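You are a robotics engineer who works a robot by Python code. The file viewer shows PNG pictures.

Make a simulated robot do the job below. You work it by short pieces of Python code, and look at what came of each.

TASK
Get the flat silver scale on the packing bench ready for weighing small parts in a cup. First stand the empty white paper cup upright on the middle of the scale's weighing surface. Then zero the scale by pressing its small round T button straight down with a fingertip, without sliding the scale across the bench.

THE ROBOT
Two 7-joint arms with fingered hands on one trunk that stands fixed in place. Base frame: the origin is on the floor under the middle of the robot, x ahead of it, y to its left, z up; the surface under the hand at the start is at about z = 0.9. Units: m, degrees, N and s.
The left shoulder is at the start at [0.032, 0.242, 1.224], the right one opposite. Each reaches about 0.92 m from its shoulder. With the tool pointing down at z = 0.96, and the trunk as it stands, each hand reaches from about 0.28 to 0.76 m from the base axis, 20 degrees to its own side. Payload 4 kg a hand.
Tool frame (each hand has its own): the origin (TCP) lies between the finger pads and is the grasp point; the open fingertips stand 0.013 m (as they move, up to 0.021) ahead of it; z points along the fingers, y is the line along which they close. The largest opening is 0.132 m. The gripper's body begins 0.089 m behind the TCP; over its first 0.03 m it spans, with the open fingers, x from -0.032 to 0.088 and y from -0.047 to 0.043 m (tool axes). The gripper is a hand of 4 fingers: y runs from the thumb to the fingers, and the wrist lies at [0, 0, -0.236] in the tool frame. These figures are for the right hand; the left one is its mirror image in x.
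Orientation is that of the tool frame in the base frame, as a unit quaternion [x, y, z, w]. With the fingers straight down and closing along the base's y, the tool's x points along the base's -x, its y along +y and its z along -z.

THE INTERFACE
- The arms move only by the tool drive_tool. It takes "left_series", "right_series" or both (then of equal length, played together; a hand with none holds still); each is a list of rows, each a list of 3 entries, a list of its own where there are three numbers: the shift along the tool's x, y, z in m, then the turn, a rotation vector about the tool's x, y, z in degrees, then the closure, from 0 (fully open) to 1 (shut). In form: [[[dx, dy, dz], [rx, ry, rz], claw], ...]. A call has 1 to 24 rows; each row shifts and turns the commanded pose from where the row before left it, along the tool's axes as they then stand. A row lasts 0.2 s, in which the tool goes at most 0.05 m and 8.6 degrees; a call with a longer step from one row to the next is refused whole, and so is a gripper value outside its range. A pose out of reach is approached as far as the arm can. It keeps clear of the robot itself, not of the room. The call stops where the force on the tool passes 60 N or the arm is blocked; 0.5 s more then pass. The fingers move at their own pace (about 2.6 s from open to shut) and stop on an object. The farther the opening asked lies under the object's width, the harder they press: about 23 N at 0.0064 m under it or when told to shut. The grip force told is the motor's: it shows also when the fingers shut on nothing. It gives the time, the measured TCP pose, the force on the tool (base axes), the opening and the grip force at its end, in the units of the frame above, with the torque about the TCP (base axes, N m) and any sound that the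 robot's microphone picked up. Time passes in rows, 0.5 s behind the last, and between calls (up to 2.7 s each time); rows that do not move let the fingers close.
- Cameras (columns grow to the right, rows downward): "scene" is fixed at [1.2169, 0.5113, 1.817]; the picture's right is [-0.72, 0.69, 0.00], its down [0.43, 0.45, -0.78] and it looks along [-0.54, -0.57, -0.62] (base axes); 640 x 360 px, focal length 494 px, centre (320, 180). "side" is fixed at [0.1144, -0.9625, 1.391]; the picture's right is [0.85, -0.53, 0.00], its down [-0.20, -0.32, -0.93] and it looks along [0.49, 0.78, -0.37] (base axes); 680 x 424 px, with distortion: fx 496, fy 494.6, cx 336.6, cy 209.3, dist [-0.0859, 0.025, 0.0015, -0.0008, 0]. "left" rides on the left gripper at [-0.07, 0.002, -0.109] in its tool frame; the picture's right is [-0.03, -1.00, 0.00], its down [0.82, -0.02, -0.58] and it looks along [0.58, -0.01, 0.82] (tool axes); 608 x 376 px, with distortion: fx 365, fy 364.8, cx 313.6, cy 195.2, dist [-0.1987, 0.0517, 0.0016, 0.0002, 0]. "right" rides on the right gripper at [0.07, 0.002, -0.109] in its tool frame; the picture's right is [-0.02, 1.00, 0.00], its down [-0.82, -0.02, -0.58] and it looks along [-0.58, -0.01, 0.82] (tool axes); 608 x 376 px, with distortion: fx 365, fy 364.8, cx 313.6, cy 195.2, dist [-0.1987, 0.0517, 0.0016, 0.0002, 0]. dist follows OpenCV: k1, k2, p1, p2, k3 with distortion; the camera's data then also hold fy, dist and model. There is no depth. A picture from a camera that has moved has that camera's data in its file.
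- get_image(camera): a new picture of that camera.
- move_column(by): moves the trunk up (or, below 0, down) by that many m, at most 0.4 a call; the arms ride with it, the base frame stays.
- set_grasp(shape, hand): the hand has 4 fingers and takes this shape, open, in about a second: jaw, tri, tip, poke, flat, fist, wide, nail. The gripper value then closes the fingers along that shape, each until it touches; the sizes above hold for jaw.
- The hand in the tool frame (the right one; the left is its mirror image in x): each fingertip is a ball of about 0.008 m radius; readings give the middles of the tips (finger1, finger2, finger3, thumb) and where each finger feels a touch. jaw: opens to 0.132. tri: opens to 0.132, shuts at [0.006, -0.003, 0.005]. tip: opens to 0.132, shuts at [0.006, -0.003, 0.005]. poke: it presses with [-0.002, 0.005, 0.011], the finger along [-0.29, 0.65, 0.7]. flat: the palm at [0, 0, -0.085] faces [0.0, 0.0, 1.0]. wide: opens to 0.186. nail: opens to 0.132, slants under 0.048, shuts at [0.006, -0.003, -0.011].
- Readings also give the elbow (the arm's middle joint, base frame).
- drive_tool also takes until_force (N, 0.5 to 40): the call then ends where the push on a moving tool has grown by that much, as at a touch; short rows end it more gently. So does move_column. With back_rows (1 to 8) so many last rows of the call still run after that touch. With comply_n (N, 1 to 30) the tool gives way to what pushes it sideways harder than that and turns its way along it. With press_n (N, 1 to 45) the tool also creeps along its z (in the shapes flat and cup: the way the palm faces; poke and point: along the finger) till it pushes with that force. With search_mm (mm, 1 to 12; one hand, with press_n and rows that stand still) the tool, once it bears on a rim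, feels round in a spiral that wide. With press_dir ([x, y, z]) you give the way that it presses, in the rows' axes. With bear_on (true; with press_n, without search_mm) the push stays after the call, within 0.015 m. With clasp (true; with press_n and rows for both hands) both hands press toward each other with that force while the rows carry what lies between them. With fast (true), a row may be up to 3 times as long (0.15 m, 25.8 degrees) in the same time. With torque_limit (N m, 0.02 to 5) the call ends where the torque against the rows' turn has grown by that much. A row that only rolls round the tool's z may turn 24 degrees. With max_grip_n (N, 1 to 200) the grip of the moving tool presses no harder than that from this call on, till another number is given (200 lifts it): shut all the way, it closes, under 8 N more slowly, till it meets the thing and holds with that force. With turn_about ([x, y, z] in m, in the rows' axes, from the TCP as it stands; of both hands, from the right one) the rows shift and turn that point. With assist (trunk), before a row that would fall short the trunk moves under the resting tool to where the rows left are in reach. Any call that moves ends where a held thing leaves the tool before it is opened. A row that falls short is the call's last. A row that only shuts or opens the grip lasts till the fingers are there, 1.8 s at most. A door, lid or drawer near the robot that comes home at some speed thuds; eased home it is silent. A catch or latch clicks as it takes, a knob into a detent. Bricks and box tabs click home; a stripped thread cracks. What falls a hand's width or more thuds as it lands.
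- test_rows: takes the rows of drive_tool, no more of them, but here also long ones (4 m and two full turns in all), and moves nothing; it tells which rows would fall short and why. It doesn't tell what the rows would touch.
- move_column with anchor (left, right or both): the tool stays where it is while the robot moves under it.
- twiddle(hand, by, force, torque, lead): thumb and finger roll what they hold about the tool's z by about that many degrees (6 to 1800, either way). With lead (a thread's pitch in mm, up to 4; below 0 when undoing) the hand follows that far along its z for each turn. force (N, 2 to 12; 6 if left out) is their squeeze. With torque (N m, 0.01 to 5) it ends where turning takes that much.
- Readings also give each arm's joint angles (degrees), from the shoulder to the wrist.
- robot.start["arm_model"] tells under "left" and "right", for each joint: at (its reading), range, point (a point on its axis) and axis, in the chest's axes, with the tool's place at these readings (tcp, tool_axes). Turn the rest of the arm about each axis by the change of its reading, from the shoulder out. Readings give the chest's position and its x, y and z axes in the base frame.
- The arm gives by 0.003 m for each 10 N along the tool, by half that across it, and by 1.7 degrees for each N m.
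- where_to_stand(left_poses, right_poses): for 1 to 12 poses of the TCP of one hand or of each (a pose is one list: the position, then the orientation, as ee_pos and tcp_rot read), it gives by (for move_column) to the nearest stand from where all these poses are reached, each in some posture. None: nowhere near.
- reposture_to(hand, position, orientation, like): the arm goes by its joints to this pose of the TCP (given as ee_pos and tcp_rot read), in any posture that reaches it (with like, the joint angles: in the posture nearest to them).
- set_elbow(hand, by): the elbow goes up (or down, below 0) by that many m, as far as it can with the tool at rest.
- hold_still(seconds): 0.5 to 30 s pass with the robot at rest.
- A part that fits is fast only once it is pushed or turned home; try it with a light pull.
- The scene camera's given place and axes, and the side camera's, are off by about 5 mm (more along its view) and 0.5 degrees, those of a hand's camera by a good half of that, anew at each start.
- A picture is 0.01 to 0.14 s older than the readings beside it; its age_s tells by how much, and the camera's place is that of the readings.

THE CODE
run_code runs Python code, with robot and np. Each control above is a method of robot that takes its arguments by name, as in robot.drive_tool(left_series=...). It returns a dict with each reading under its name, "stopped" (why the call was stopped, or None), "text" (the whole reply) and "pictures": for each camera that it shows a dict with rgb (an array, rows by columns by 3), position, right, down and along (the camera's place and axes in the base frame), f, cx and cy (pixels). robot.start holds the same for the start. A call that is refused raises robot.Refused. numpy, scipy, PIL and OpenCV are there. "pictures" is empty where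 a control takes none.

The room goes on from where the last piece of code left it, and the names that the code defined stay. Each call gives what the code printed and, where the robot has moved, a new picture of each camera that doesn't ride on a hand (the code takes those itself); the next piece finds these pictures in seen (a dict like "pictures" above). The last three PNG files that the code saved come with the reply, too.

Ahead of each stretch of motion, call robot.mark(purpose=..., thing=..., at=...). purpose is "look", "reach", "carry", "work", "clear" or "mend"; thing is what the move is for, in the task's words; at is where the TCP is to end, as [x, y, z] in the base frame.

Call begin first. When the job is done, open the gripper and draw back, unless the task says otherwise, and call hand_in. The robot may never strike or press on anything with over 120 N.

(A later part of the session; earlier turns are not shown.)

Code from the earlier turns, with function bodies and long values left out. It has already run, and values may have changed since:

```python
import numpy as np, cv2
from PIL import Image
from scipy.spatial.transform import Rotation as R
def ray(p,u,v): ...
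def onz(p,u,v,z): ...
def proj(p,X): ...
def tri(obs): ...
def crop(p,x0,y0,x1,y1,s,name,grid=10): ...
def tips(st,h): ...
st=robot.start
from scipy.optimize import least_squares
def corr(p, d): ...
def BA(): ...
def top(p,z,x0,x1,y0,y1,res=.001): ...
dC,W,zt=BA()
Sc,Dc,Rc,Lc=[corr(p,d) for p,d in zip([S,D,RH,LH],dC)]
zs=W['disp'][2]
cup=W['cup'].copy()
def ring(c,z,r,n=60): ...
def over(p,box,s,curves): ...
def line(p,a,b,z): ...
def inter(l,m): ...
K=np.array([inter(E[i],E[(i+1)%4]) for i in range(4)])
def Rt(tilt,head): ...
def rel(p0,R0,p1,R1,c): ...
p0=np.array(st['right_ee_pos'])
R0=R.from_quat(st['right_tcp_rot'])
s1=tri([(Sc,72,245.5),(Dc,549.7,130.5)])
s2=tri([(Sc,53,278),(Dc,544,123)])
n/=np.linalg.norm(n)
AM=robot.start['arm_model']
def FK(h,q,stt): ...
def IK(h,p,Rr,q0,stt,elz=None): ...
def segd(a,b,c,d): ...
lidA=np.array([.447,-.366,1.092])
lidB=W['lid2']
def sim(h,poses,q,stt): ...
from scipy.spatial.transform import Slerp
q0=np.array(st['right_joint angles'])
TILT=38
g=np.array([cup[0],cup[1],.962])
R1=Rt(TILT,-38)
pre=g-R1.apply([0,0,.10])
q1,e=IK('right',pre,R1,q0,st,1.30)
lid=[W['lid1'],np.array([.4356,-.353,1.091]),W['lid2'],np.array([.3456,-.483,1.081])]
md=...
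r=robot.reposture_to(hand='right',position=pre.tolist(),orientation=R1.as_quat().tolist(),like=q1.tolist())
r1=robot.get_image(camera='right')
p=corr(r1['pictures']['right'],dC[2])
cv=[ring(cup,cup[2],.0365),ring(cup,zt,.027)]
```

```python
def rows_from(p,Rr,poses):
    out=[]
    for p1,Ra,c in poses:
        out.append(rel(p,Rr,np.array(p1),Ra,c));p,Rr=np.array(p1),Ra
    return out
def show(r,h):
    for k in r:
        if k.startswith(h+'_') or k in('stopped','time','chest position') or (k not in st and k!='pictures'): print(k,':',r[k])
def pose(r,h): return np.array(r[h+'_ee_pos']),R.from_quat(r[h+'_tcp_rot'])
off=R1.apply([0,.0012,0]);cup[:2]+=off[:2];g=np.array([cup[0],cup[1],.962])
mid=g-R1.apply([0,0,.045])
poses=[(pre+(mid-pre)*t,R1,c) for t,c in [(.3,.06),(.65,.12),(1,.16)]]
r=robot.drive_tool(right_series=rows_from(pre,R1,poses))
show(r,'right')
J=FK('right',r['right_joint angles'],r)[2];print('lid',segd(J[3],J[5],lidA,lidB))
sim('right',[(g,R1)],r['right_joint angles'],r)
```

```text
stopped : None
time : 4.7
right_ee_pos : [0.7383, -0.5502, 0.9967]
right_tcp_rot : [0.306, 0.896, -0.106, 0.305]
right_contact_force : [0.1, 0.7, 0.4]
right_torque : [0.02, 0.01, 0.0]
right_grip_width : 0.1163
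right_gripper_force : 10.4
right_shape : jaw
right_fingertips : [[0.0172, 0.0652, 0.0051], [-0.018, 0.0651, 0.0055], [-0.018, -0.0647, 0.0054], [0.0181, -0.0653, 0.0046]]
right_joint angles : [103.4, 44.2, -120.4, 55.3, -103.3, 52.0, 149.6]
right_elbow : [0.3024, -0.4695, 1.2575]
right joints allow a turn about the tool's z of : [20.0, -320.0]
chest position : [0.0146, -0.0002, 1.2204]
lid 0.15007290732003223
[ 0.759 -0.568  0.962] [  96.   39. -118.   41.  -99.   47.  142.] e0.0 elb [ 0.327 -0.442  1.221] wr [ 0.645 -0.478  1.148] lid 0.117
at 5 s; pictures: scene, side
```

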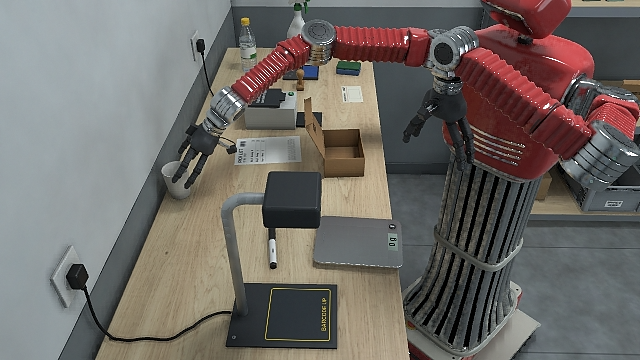

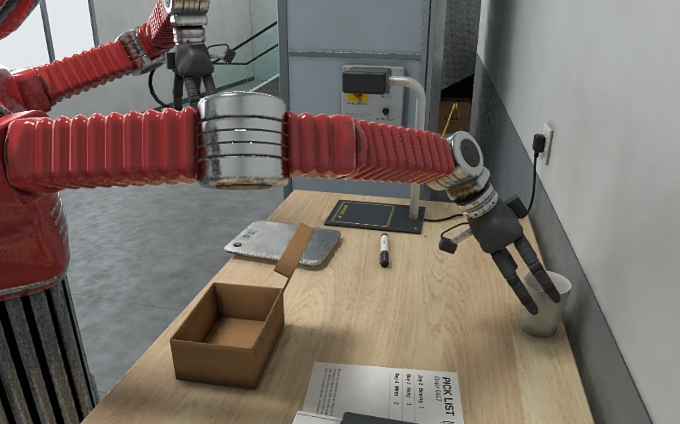

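```python
poses=[(mid+(g-mid)*t,R1,c) for t,c in [(.4,.2),(.75,.24),(1,.27)]]
r=robot.drive_tool(right_series=rows_from(mid,R1,poses))
show(r,'right')
J=FK('right',r['right_joint angles'],r)[2];print('lid',segd(J[3],J[5],lidA,lidB))
def snap(c):
    p=robot.get_image(camera=c)['pictures'][c]
    return corr(p,dC[['scene','side','right','left'].index(c)])
cv=[ring(cup,cup[2],.0365),ring(cup,zt,.027)]
Image.fromarray(over(snap('right'),(0,0,608,376),2,cv)).save('a.png')
Image.fromarray(np.hstack([over(snap('scene'),(140,130,220,210),8,cv),over(snap('side'),(470,235,598,363),5,cv)])).save('b.png')
```

```text
stopped : None
time : 5.8
right_ee_pos : [0.7603, -0.5703, 0.9622]
right_tcp_rot : [0.306, 0.896, -0.106, 0.305]
right_contact_force : [0.2, -0.4, -0.9]
right_torque : [-0.01, -0.01, 0.01]
right_grip_width : 0.0897
right_gripper_force : 0.1
right_shape : jaw
right_fingertips : [[0.0185, 0.0492, 0.0061], [-0.0177, 0.0485, 0.0062], [-0.0172, -0.0489, 0.0058], [0.0173, -0.0522, 0.0045]]
right_joint angles : [95.5, 38.4, -117.1, 39.5, -97.7, 47.6, 140.1]
right_elbow : [0.3266, -0.4396, 1.221]
right joints allow a turn about the tool's z of : [30.0, -310.0]
chest position : [0.0143, -0.0002, 1.2204]
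lid 0.11788462176766616
at 6 s; pictures: scene, side, a.png, b.png
```

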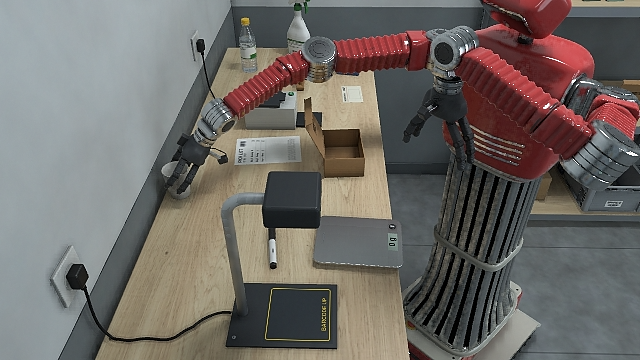

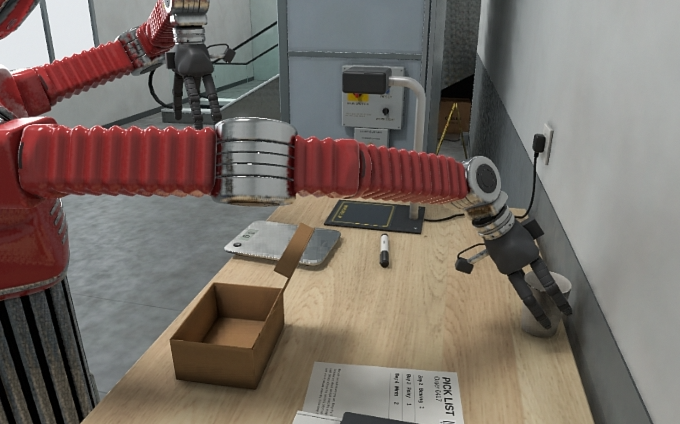

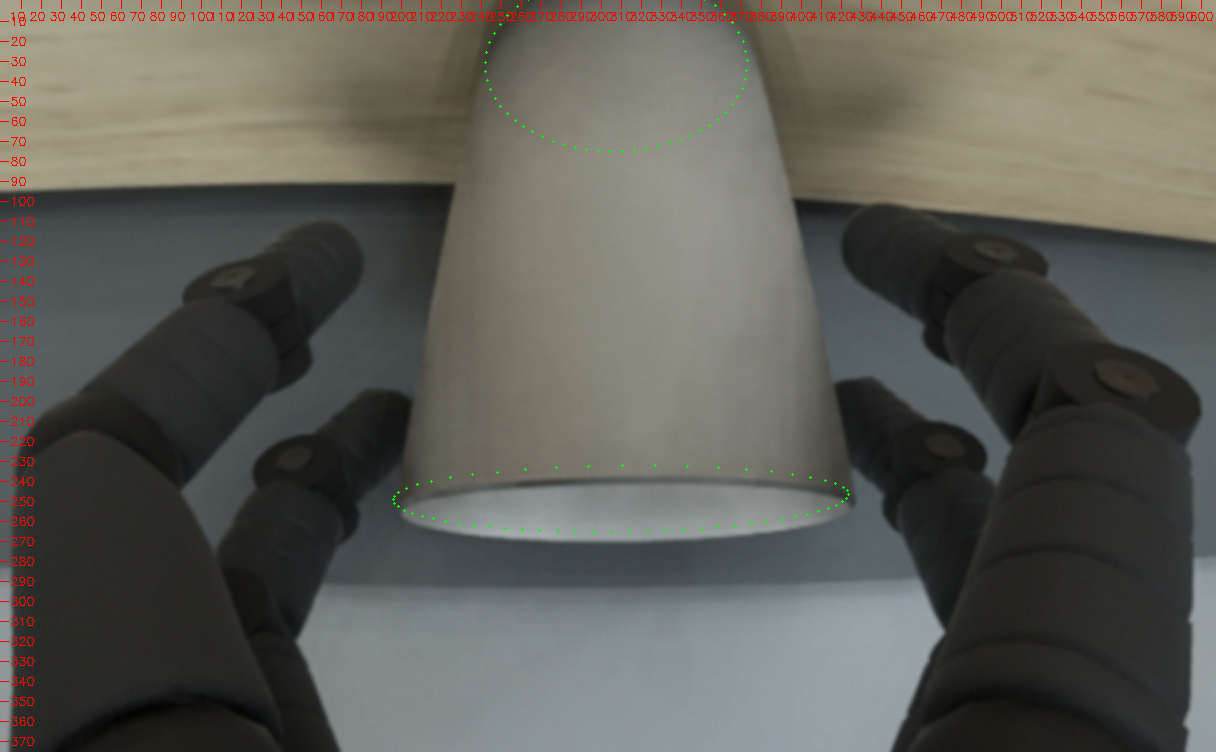

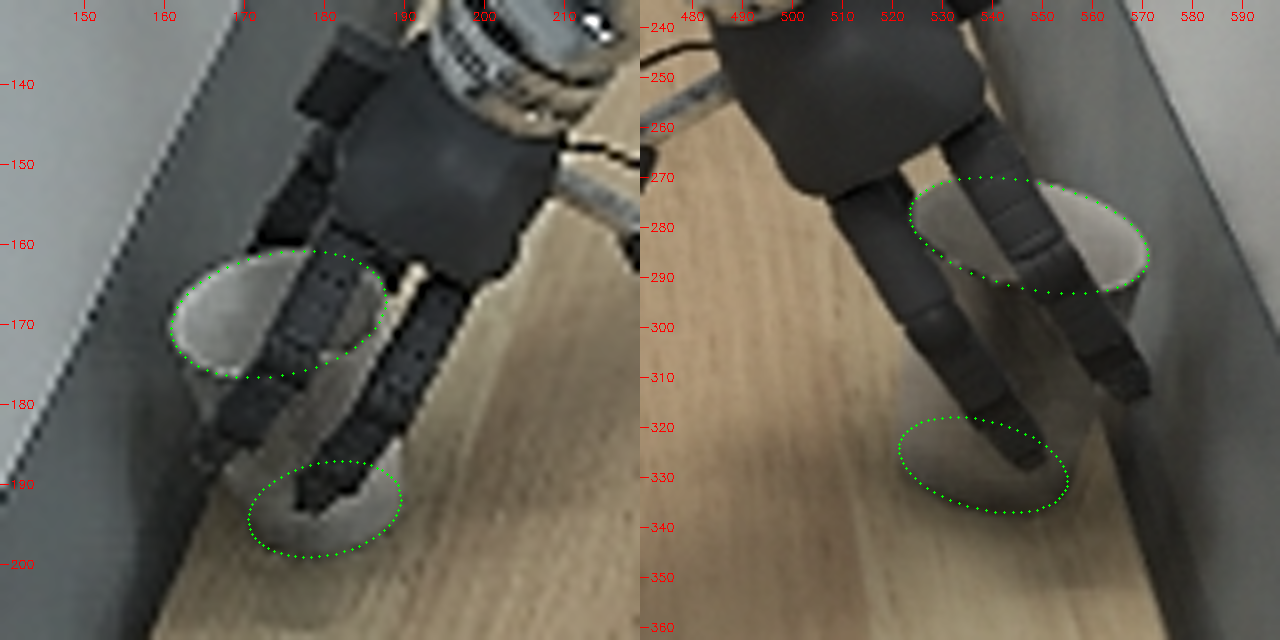

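```python
hd=np.array([np.cos(np.radians(-38)),np.sin(np.radians(-38)),0])
g2=g-hd*.005+R1.apply([0,.001,0])
rows=rows_from(g,R1,[(g2,R1,.30),(g2,R1,1),(g2,R1,1),(g2,R1,1)])
r=robot.drive_tool(right_series=rows,max_grip_n=4)
show(r,'right')
Image.fromarray(over(snap('right'),(0,0,608,376),2,cv)).save('a.png')
Image.fromarray(np.hstack([over(snap('scene'),(140,130,220,210),8,cv),over(snap('side'),(470,235,598,363),5,cv)])).save('b.png')
```

```text
stopped : None
time : 8.6
left_mean force : [-0.3, 0.22, -0.07]
right_ee_pos : [0.7572, -0.564, 0.9619]
right_tcp_rot : [0.306, 0.895, -0.106, 0.306]
right_contact_force : [-0.8, 0.1, 0.8]
right_mean force : [0.3, -0.03, 0.2]
right_torque : [-0.01, -0.02, -0.02]
right_grip_width : 0.0546
right_gripper_force : 4.0
right_shape : jaw
right_fingertips : [[0.0179, 0.032, 0.0052], [-0.0178, 0.0367, 0.0048], [-0.0179, -0.0382, 0.0055], [0.0183, -0.0347, 0.0052]]
right_touch : [[0.0157, 0.0271, 0.0057], [-0.0168, 0.0305, 0.0029], [-0.0161, -0.0326, 0.0031], [0.0158, -0.0287, 0.0061]]
right_joint angles : [96.3, 39.3, -117.9, 42.5, -99.2, 47.8, 142.8]
right_elbow : [0.3249, -0.4428, 1.2229]
right joints allow a turn about the tool's z of : [30.0, -310.0]
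chest position : [0.0142, -0.0001, 1.2204]
at 9 s; pictures: scene, side, a.png, b.png
```

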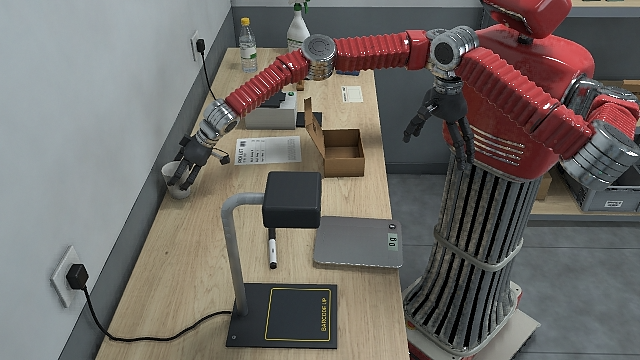

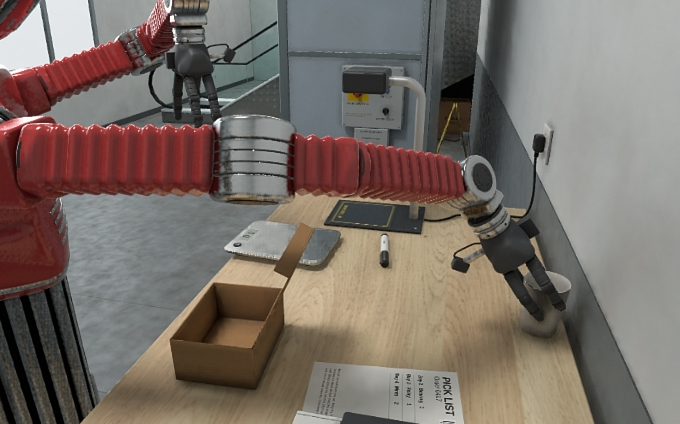

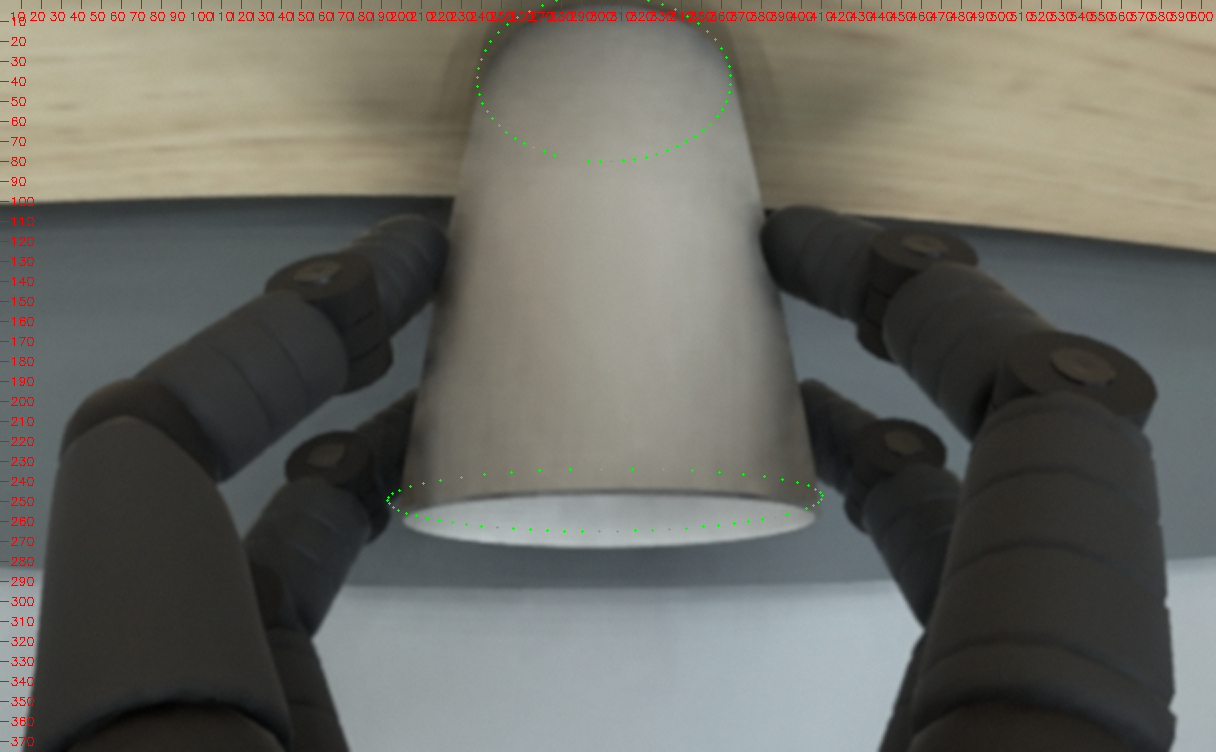

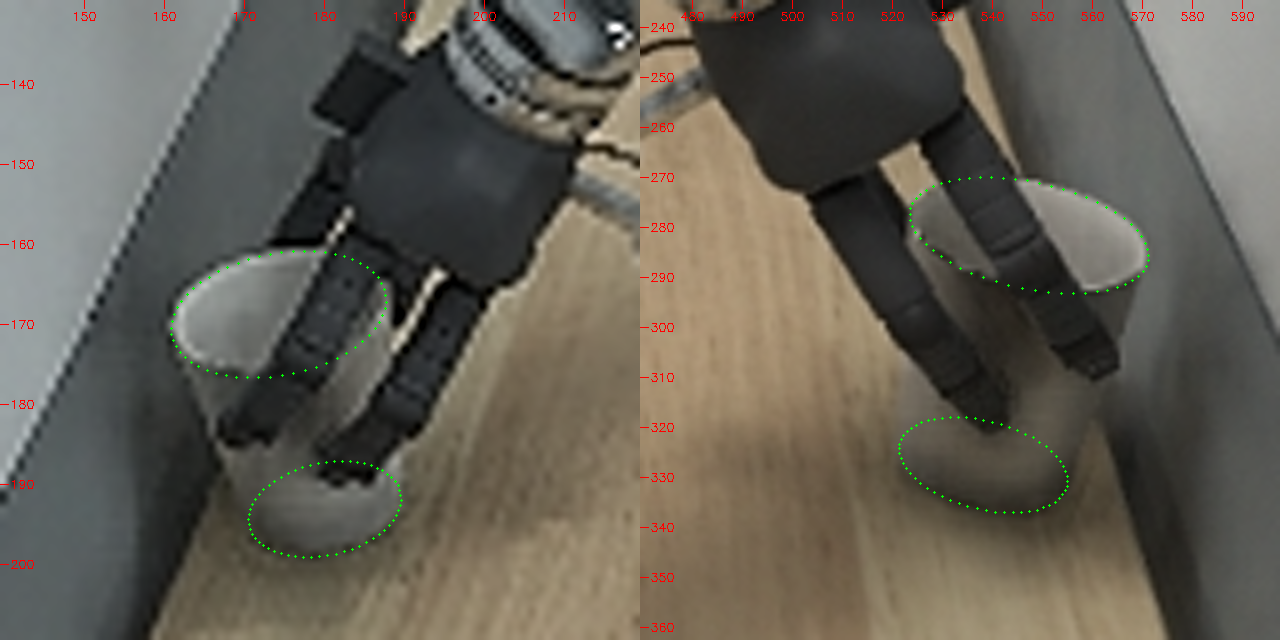

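```python
from scipy.interpolate import CubicSpline
pg,Rg=pose(r,'right');rg=r
cup_in_tool=Rg.inv().apply(np.array([cup[0],cup[1],zt])-pg)
u=(K[2]+K[3]-K[0]-K[1]);u/=np.linalg.norm(u)
tgt=np.array([*(K.mean(0)+.007*u),zs]);HE=42
R2=Rt(TILT,HE);place=tgt-R2.apply(cup_in_tool);print(tgt,place)
def bez(Pc,n,ease=True):
    Pc=np.array(Pc,float);from scipy.special import comb
    t=np.linspace(0,1,400);m=len(Pc)-1
    C=sum(comb(m,i)*(t**i*(1-t)**(m-i))[:,None]*Pc[i] for i in range(m+1))
    s=np.r_[0,np.cumsum(np.linalg.norm(np.diff(C,axis=0),axis=1))];s/=s[-1]
    v=np.minimum(1,np.minimum(np.arange(1,n+1)/4,np.arange(n,0,-1)/4)) if ease else np.ones(n)
    k=np.cumsum(v)/v.sum()
    return np.stack([np.interp(k,s,C[:,i]) for i in range(3)],1),k
hov=place+[0,0,.018]
C,k=bez([g2,g2+[-.015,.015,.13],[.66,-.42,1.07],[.58,-.2,1.06],hov+[0,-.005,.08],hov],22)
def sm(x):x=np.clip(x,0,1);return x*x*(3-2*x)
poses=[(c,Rt(TILT,-38+(HE+38)*sm((kk-.03)/.9)),1) for c,kk in zip(C,k)]
rows=rows_from(g2,R1,poses)
print(max(np.linalg.norm(x[0]) for x in rows),max(np.linalg.norm(x[1]) for x in rows))
q=np.array(r['right_joint angles']);TLn=tips(r,'left')
for p,Ra,_ in poses:
    q,e=IK('right',p,Ra,q,r);J=FK('right',q,r)[2];cam=p+Ra.apply([.08,0,-.11])
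    print(np.round(p,3),np.round(q),'elb',np.round(J[3],2),'lid arm %.3f hand %.3f cam %.3f'%(segd(J[3],J[5],lidA,lidB),segd(p,J[5],lidA,lidB),segd(cam,cam,lidA,W['box3'])),'left %.3f'%min(min(segd(J[3],J[5],x,x+[0,0,.15]),segd(p,J[5],x,x+[0,0,.15])) for x in TLn))
print(robot.test_rows(right_series=rows)['text'])
```

```text
[ 0.5428 -0.0761  0.918 ] [ 0.5386 -0.0778  0.9792]
0.031957876956807796 7.008161855569685
[ 0.755 -0.563  0.97 ] [  97.   40. -118.   45. -100.   48.  144.] elb [ 0.32 -0.45  1.23] lid arm 0.125 hand 0.230 cam 0.250 left 0.405
[ 0.752 -0.559  0.985] [ 100.   41. -119.   47. -101.   50.  145.] elb [ 0.32 -0.45  1.24] lid arm 0.136 hand 0.231 cam 0.242 left 0.410
[ 0.746 -0.55   1.006] [ 103.   43. -119.   53. -102.   52.  147.] elb [ 0.31 -0.46  1.25] lid arm 0.151 hand 0.230 cam 0.226 left 0.416
[ 0.734 -0.531  1.028] [ 107.   46. -120.   61. -105.   55.  150.] elb [ 0.29 -0.48  1.27] lid arm 0.167 hand 0.223 cam 0.202 left 0.417
[ 0.72  -0.506  1.043] [ 111.   49. -120.   70. -107.   56.  151.] elb [ 0.28 -0.49  1.28] lid arm 0.177 hand 0.212 cam 0.177 left 0.409
[ 0.705 -0.479  1.053] [ 113.   51. -120.   78. -108.   57.  152.] elb [ 0.26 -0.5   1.29] lid arm 0.180 hand 0.198 cam 0.152 left 0.395
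[ 0.691 -0.451  1.058] [ 115.   54. -120.   84. -109.   57.  150.] elb [ 0.25 -0.51  1.29] lid arm 0.178 hand 0.183 cam 0.128 left 0.376
[ 0.677 -0.423  1.062] [ 116.   56. -119.   90. -109.   56.  148.] elb [ 0.24 -0.52  1.3 ] lid arm 0.174 hand 0.169 cam 0.107 left 0.357
[ 0.664 -0.394  1.064] [ 117.   57. -119.   95. -108.   55.  145.] elb [ 0.23 -0.53  1.3 ] lid arm 0.170 hand 0.155 cam 0.088 left 0.339
[ 0.651 -0.365  1.066] [ 118.   58. -119.   99. -107.   54.  141.] elb [ 0.23 -0.53  1.3 ] lid arm 0.167 hand 0.144 cam 0.074 left 0.324
[ 0.638 -0.335  1.066] [ 118.   59. -118.  103. -106.   52.  136.] elb [ 0.22 -0.53  1.3 ] lid arm 0.165 hand 0.136 cam 0.065 left 0.309
[ 0.625 -0.306  1.066] [ 118.   59. -118.  106. -104.   50.  132.] elb [ 0.22 -0.53  1.3 ] lid arm 0.165 hand 0.133 cam 0.061 left 0.295
[ 0.613 -0.277  1.065] [ 118.   59. -117.  108. -101.   49.  127.] elb [ 0.23 -0.53  1.3 ] lid arm 0.165 hand 0.134 cam 0.065 left 0.279
[ 0.601 -0.247  1.064] [ 117.   58. -116.  110.  -99.   47.  123.] elb [ 0.23 -0.53  1.3 ] lid arm 0.167 hand 0.139 cam 0.074 left 0.258
[ 0.589 -0.217  1.062] [ 117.   57. -116.  112.  -98.   46.  120.] elb [ 0.24 -0.52  1.3 ] lid arm 0.169 hand 0.149 cam 0.088 left 0.235
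[ 0.578 -0.188  1.059] [ 116.   55. -115.  113.  -97.   45.  118.] elb [ 0.25 -0.52  1.3 ] lid arm 0.173 hand 0.161 cam 0.105 left 0.210
[ 0.567 -0.158  1.055] [ 115.   52. -115.  115.  -98.   44.  119.] elb [ 0.26 -0.51  1.3 ] lid arm 0.177 hand 0.177 cam 0.125 left 0.184
[ 0.556 -0.129  1.048] [ 114.   50. -115.  116. -100.   43.  122.] elb [ 0.27 -0.49  1.3 ] lid arm 0.181 hand 0.193 cam 0.147 left 0.158
[ 0.546 -0.101  1.036] [ 113.   46. -114.  117. -105.   43.  127.] elb [ 0.29 -0.48  1.3 ] lid arm 0.183 hand 0.209 cam 0.168 left 0.133
[ 0.54  -0.084  1.02 ] [ 111.   44. -114.  118. -110.   42.  133.] elb [ 0.3  -0.47  1.29] lid arm 0.178 hand 0.216 cam 0.180 left 0.119
[ 0.539 -0.079  1.005] [ 109.   43. -114.  118. -113.   42.  135.] elb [ 0.3  -0.46  1.28] lid arm 0.170 hand 0.215 cam 0.182 left 0.117
[ 0.539 -0.078  0.997] [ 108.   43. -115.  118. -114.   42.  136.] elb [ 0.31 -0.46  1.28] lid arm 0.165 hand 0.212 cam 0.181 left 0.119
every row is in reach
right fingertips at the last pose, as now bent (base frame): [[0.509, -0.061, 0.982], [0.526, -0.039, 1.004], [0.576, -0.094, 1.004], [0.553, -0.111, 0.982]]
at 9 s; pictures: scene, side
```

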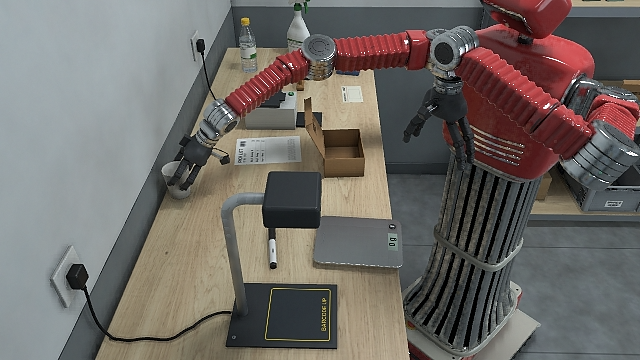

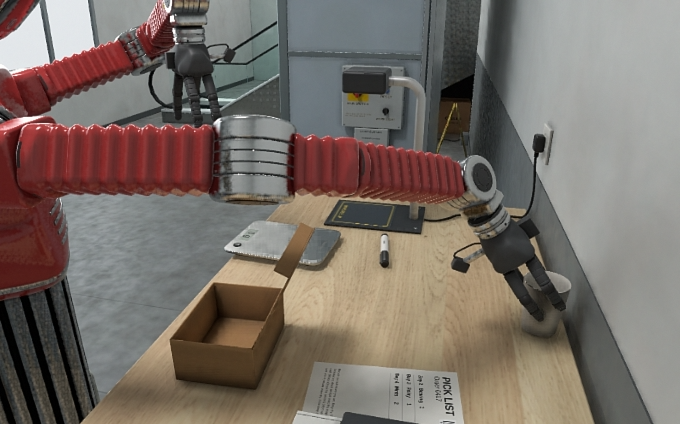

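```python
C,k=bez([g2,g2+[-.015,.015,.14],[.71,-.41,1.085],[.63,-.21,1.075],hov+[0,-.005,.09],hov],22)
poses=[(c,Rt(TILT,-38+(HE+38)*sm((kk-.03)/.9)),1) for c,kk in zip(C,k)]
rows=rows_from(g2,R1,poses)
mc=min(min(segd(x,x,lidA,W['box3']),segd(x,x,lid[0],lid[1])) for x in [p+Ra.apply([.08,0,-.11]) for p,Ra,_ in poses]);print(mc)
assert mc>.075
robot.mark(purpose='carry',thing='white paper cup',at=place.tolist())
r=robot.drive_tool(right_series=rows)
show(r,'right')
pn,Rn=pose(r,'right');cb=pn+Rn.apply(cup_in_tool);print('cup bottom',cb)
cv=[ring(cb,cb[2]+.09,.0365),ring(cb,cb[2],.027),ring(tgt,zs,.004)]
Image.fromarray(over(snap('right'),(0,0,608,376),2,cv)).save('a.png')
Image.fromarray(np.hstack([over(snap('scene'),(305,175,415,275),7,cv),over(snap('side'),(215,145,355,285),5,cv)])).save('b.png')
```

```text
0.09151510968062952
stopped : None
time : 13.3
right_ee_pos : [0.5377, -0.0773, 0.9984]
right_tcp_rot : [-0.339, 0.882, 0.119, 0.305]
right_contact_force : [0.1, 0.7, -0.6]
right_torque : [0.03, -0.02, -0.03]
right_grip_width : 0.0536
right_gripper_force : 4.0
right_shape : jaw
right_fingertips : [[0.0182, 0.0306, 0.0047], [-0.0177, 0.0367, 0.0059], [-0.0173, -0.037, 0.0048], [0.0185, -0.0341, 0.005]]
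right_touch : [[0.0162, 0.026, 0.0065], [-0.0176, 0.0295, 0.0027], [-0.0168, -0.0328, 0.0028], [0.0164, -0.028, 0.0061]]
right_joint angles : [106.5, 43.2, -113.7, 117.8, -114.9, 42.0, 135.6]
right_elbow : [0.3044, -0.4654, 1.2792]
right joints allow a turn about the tool's z of : [40.0, -340.0]
chest position : [0.0133, 0.0005, 1.2245]
cup bottom [ 0.5419 -0.0753  0.9372]
at 13 s; pictures: scene, side, a.png, b.png
```

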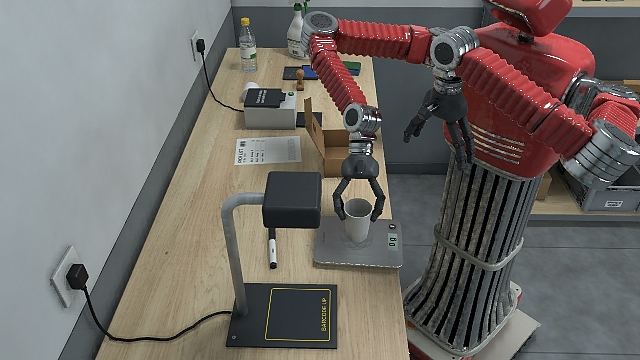

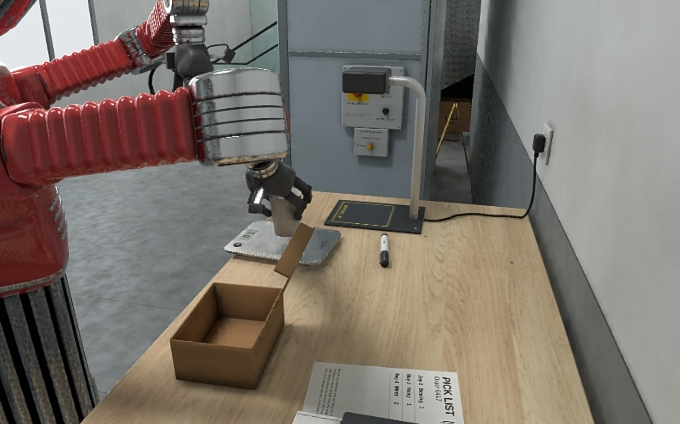

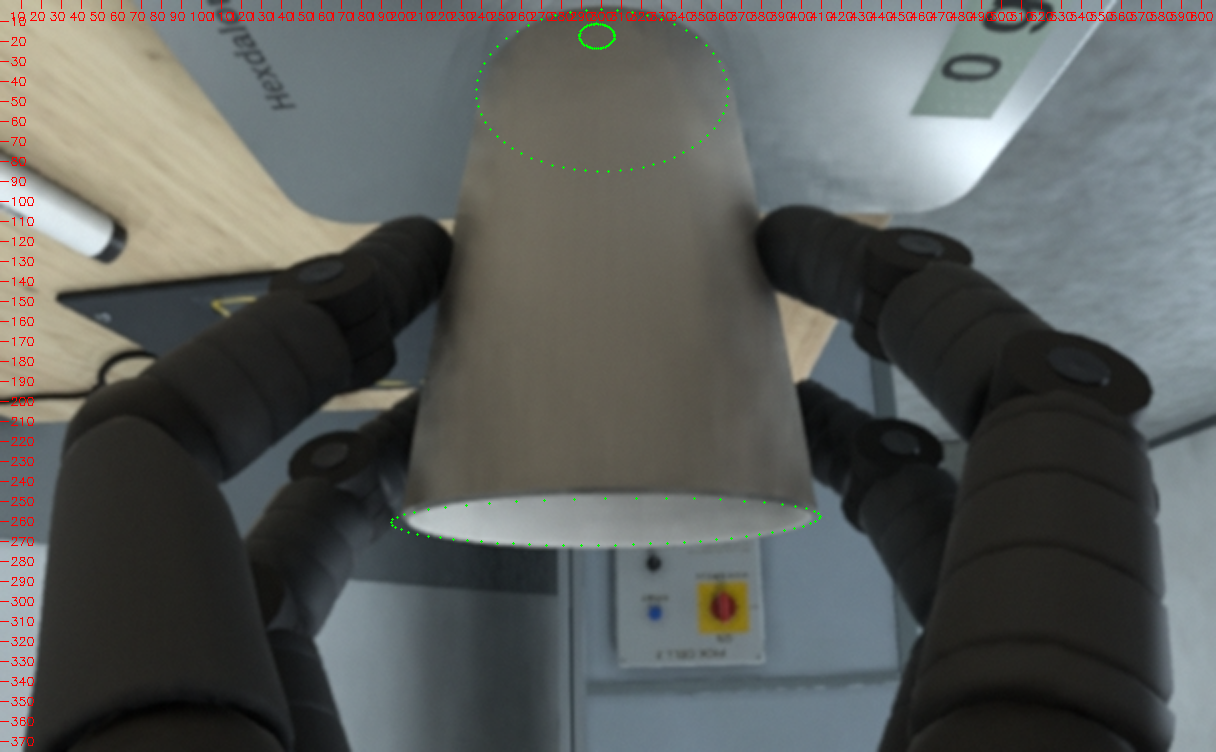

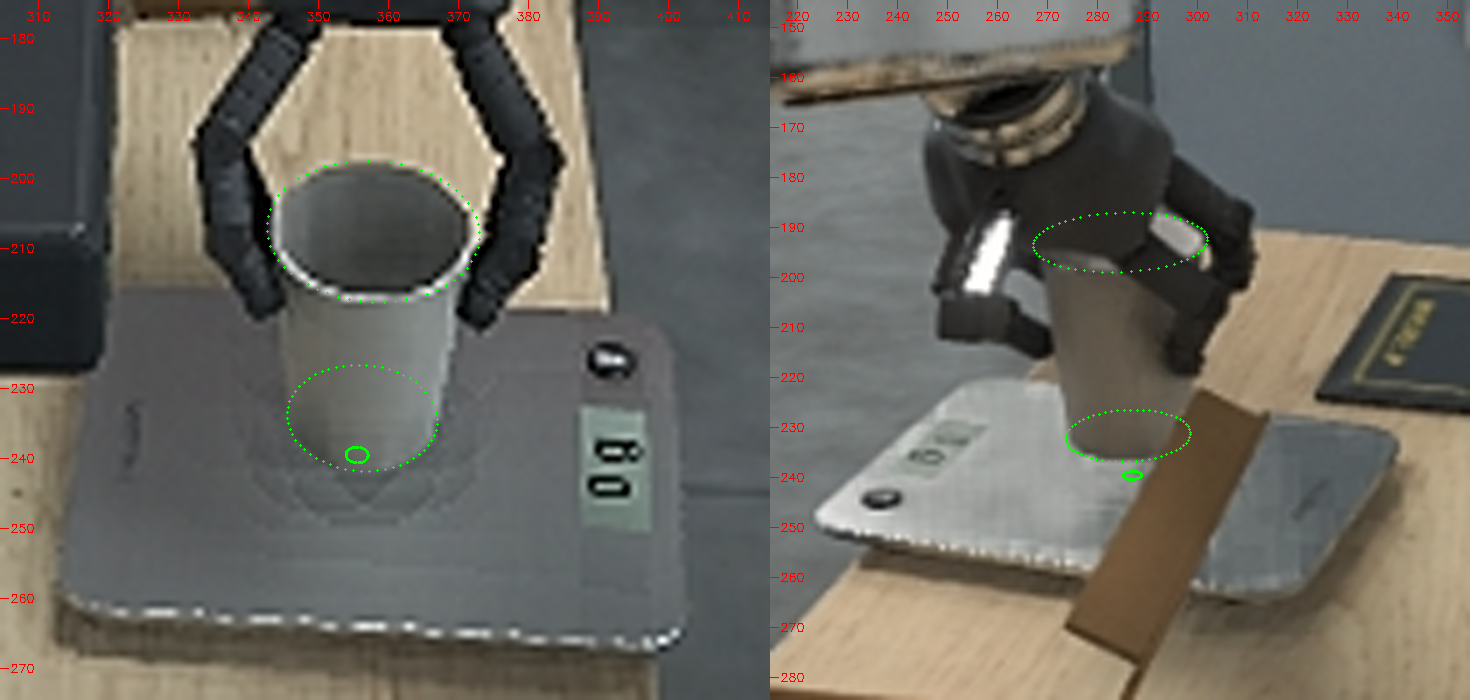

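```python
poses=[(hov-[0,0,d],R2,1) for d in (.005,.010,.014,.0165,.0185,.0205)]
r=robot.drive_tool(right_series=rows_from(hov,R2,poses),until_force=1.5)
show(r,'right')
pn,Rn=pose(r,'right');cb=pn+Rn.apply(cup_in_tool);print('cup bottom',cb)
cv=[ring(cb,cb[2]+.09,.0365),ring(cb,cb[2],.027)]
Image.fromarray(over(snap('right'),(0,0,608,376),2,cv)).save('a.png')
Image.fromarray(np.hstack([over(snap('scene'),(305,175,415,275),7,cv),over(snap('side'),(215,145,355,285),5,cv)])).save('b.png')
```

```text
stopped : stopped in row 6 (right hand): the force on the tool changed by as much as was asked; the commanded pose now lies on the row's line, as far along as the tool got
time : 15.1
right_ee_pos : [0.5381, -0.0784, 0.9797]
right_tcp_rot : [-0.339, 0.882, 0.119, 0.305]
right_contact_force : [0.8, 0.9, 0.8]
right_torque : [-0.01, -0.03, 0.02]
right_grip_width : 0.0536
right_gripper_force : 4.1
right_shape : jaw
right_fingertips : [[0.0182, 0.0306, 0.0047], [-0.0177, 0.0367, 0.0059], [-0.0173, -0.037, 0.0048], [0.0185, -0.0341, 0.005]]
right_touch : [[0.0159, 0.0265, 0.006], [-0.017, 0.03, 0.0035], [-0.0167, -0.0312, 0.0034], [0.0161, -0.0273, 0.0056]]
right_joint angles : [106.1, 42.8, -115.4, 117.6, -117.1, 40.6, 137.1]
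right_elbow : [0.3064, -0.4577, 1.2706]
right joints allow a turn about the tool's z of : [40.0, -340.0]
chest position : [0.0141, -0.0003, 1.221]
stopped in row 6 (right hand) : the force on the tool changed by as much as was asked; the commanded pose now lies on the row's line, as far along as the tool got
cup bottom [ 0.5423 -0.0764  0.9185]
at 15 s; pictures: scene, side, a.png, b.png
```

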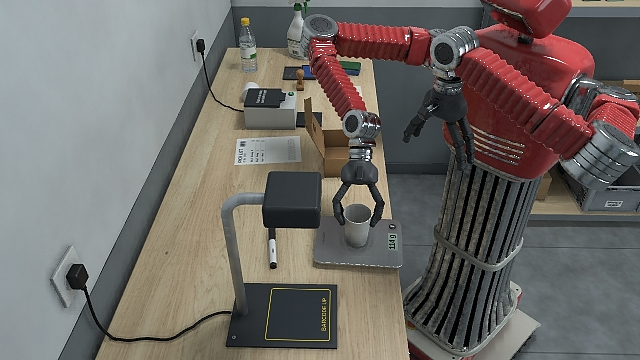

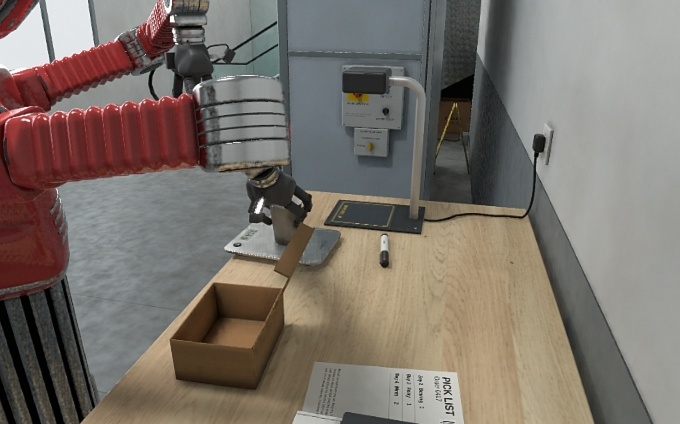

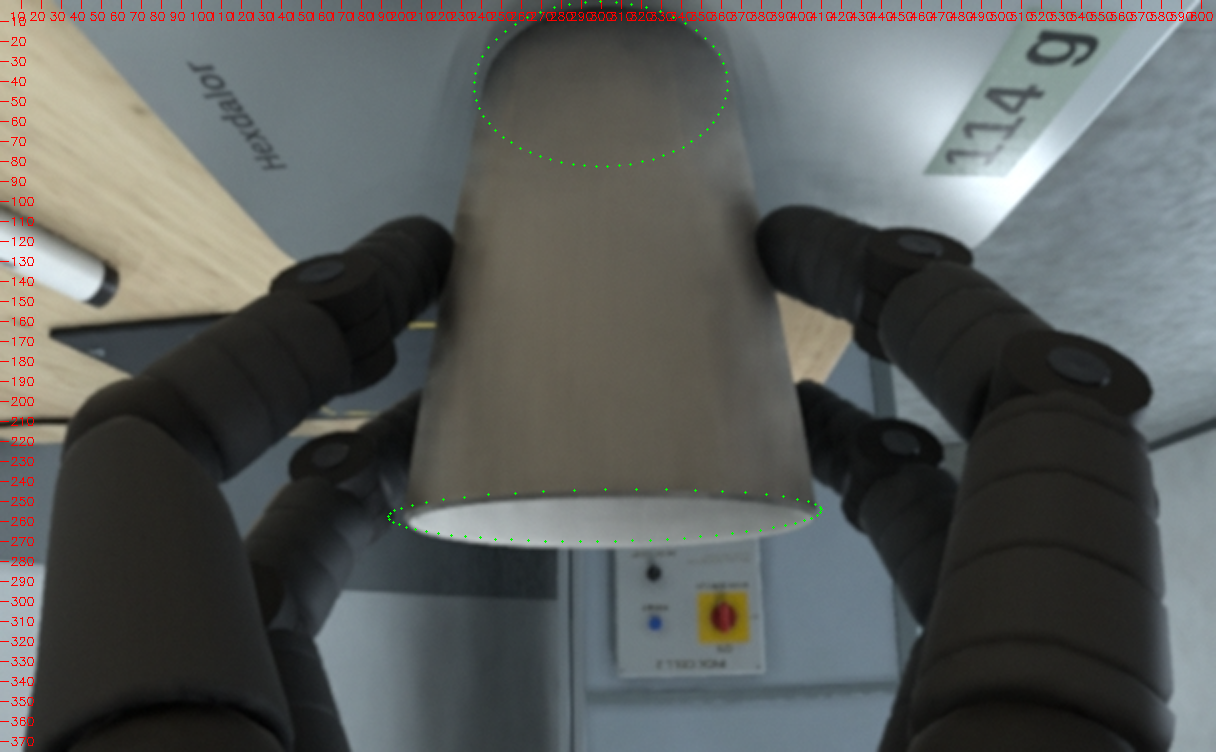

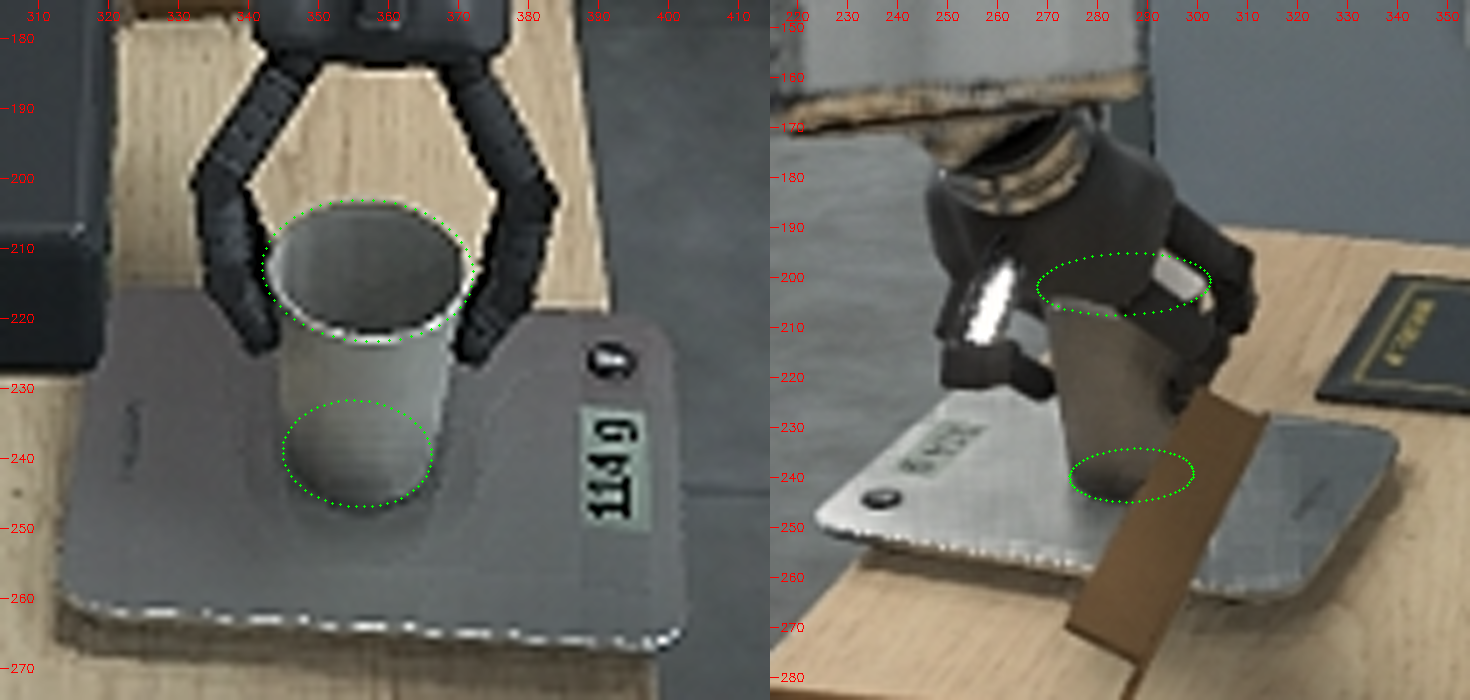

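```python
pn,Rn=pose(r,'right')
endp=np.array([.565,-.215,1.125])
b1=pn-R2.apply([0,0,.075])
C,k=bez([b1,b1-R2.apply([0,0,.06]),endp+[-.03,.02,0],endp],6,ease=False)
poses=[(pn,R2,.22)]+[(pn-R2.apply([0,0,d]),R2,c) for d,c in [(.008,.18),(.025,.12),(.05,.06),(.075,0)]]+[(c,R2,0) for c in C]
robot.mark(purpose='clear',thing='white paper cup',at=endp.tolist())
r=robot.drive_tool(right_series=rows_from(pn,R2,poses))
show(r,'right');show(r,'left')
cv=[ring(cb,cb[2]+.09,.0365),ring(cb,cb[2],.027),ring(W['button'],W['button'][2],.009)]
Image.fromarray(over(snap('right'),(0,0,608,376),2,cv)).save('a.png')
Image.fromarray(np.hstack([over(snap('scene'),(305,175,415,275),7,cv),over(snap('side'),(215,145,355,285),5,cv)])).save('b.png')
```

```text
stopped : None
time : 19.4
right_ee_pos : [0.5647, -0.2138, 1.124]
right_tcp_rot : [-0.339, 0.882, 0.12, 0.304]
right_contact_force : [-0.2, -0.1, 0.6]
right_torque : [-0.01, 0.02, 0.0]
right_grip_width : 0.1317
right_gripper_force : 0.1
right_shape : jaw
right_fingertips : [[0.0183, 0.0743, 0.0051], [-0.0178, 0.0744, 0.0051], [-0.0179, -0.0746, 0.0044], [0.0179, -0.0743, 0.0052]]
right_joint angles : [119.9, 60.2, -109.0, 110.6, -80.4, 52.1, 97.5]
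right_elbow : [0.2132, -0.5321, 1.3073]
right joints allow a turn about the tool's z of : [70.0, -270.0]
chest position : [0.0143, -0.0002, 1.2214]
stopped : None
time : 19.4
left_ee_pos : [0.3994, 0.0266, 1.184]
left_tcp_rot : [0.001, 1.0, 0.0, -0.001]
left_contact_force : [-0.7, 0.2, 0.2]
left_torque : [0.01, 0.01, 0.01]
left_grip_width : 0.132
left_gripper_force : 0.0
left_shape : jaw
left_fingertips : [[-0.0184, 0.0739, 0.0042], [0.0173, 0.0739, 0.005], [0.0183, -0.074, 0.0051], [-0.0183, -0.0736, 0.0043]]
left_joint angles : [105.3, 19.2, -71.0, 103.7, -72.1, 109.1, -0.4]
left_elbow : [0.3677, 0.3328, 1.3057]
right joints allow a turn about the tool's z of : [70.0, -270.0]
chest position : [0.0143, -0.0002, 1.2214]
at 19 s; pictures: scene, side, a.png, b.png
```

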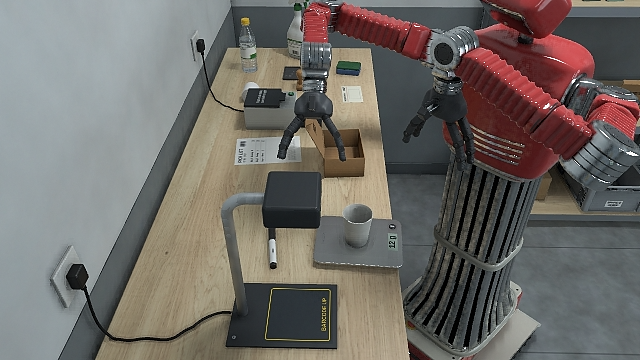

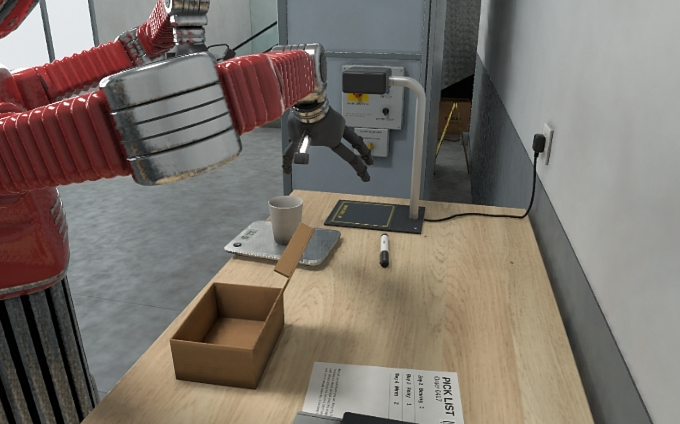

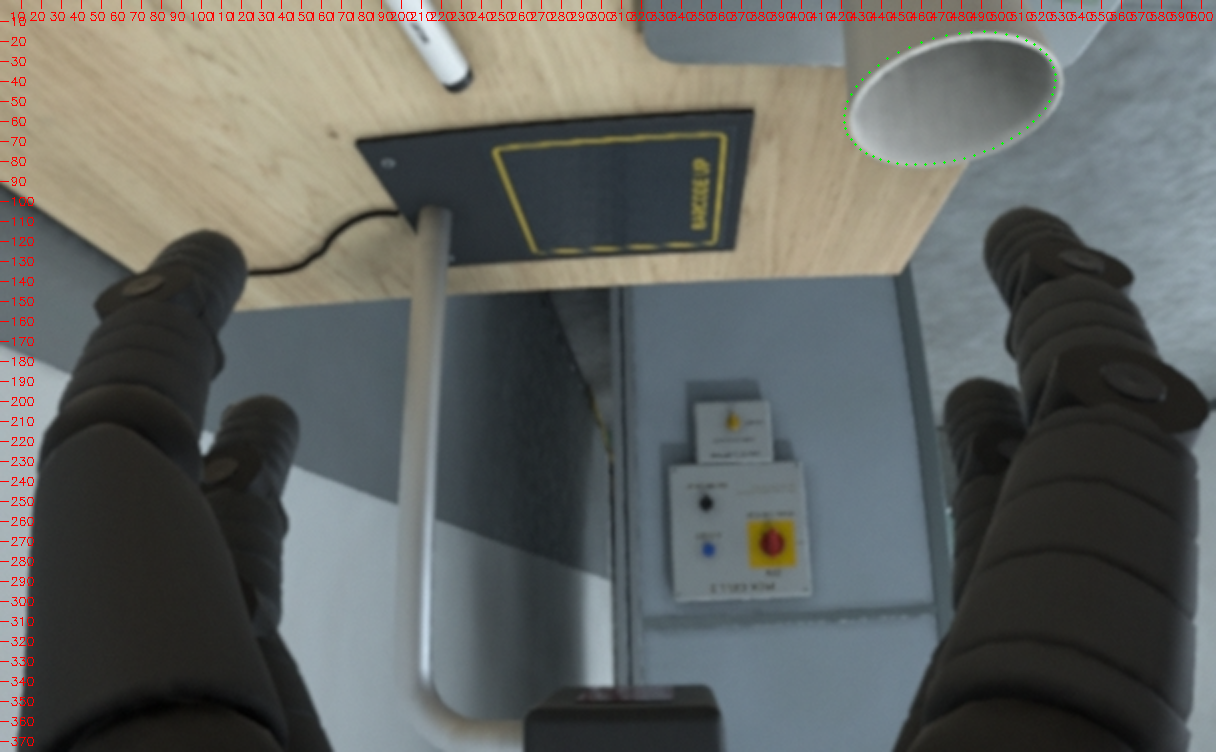

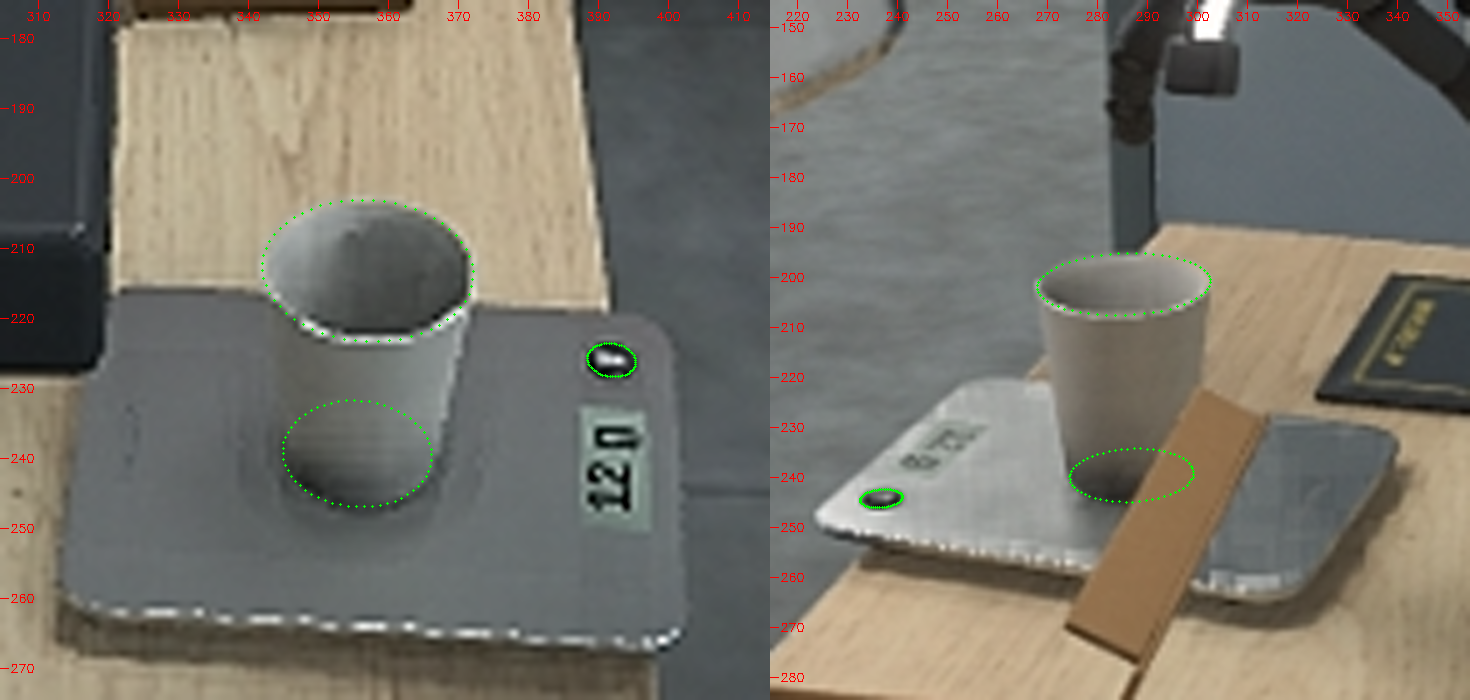

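```python
btn=W['button'].copy()
robot.mark(purpose='reach',thing='T button of the scale',at=(btn+[0,0,.04]).tolist())
r=robot.set_grasp(shape='poke',hand='left')
show(r,'left')
Image.fromarray(over(snap('left'),(0,0,608,376),2,[])).save('a.png')
Image.fromarray(over(snap('scene'),(390,70,490,180),8,[])).save('b.png')
```

```text
stopped : None
time : 21.0
left_ee_pos : [0.3992, 0.0265, 1.1842]
left_tcp_rot : [0.001, 1.0, 0.0, -0.001]
left_contact_force : [0.0, 0.5, 0.1]
left_torque : [-0.03, -0.02, 0.02]
left_grip_width : 0.0001
left_gripper_force : 0.0
left_shape : poke
left_fingertips : [[-0.018, 0.0101, -0.0317], [0.0181, 0.0104, -0.0314], [0.0184, -0.0096, -0.0309], [-0.0016, 0.004, 0.0047]]
left_joint angles : [105.3, 19.2, -71.0, 103.7, -72.1, 109.1, -0.4]
left_elbow : [0.3677, 0.3328, 1.3057]
chest position : [0.0141, -0.0003, 1.2214]
at 21 s; pictures: scene, side, a.png, b.png
```

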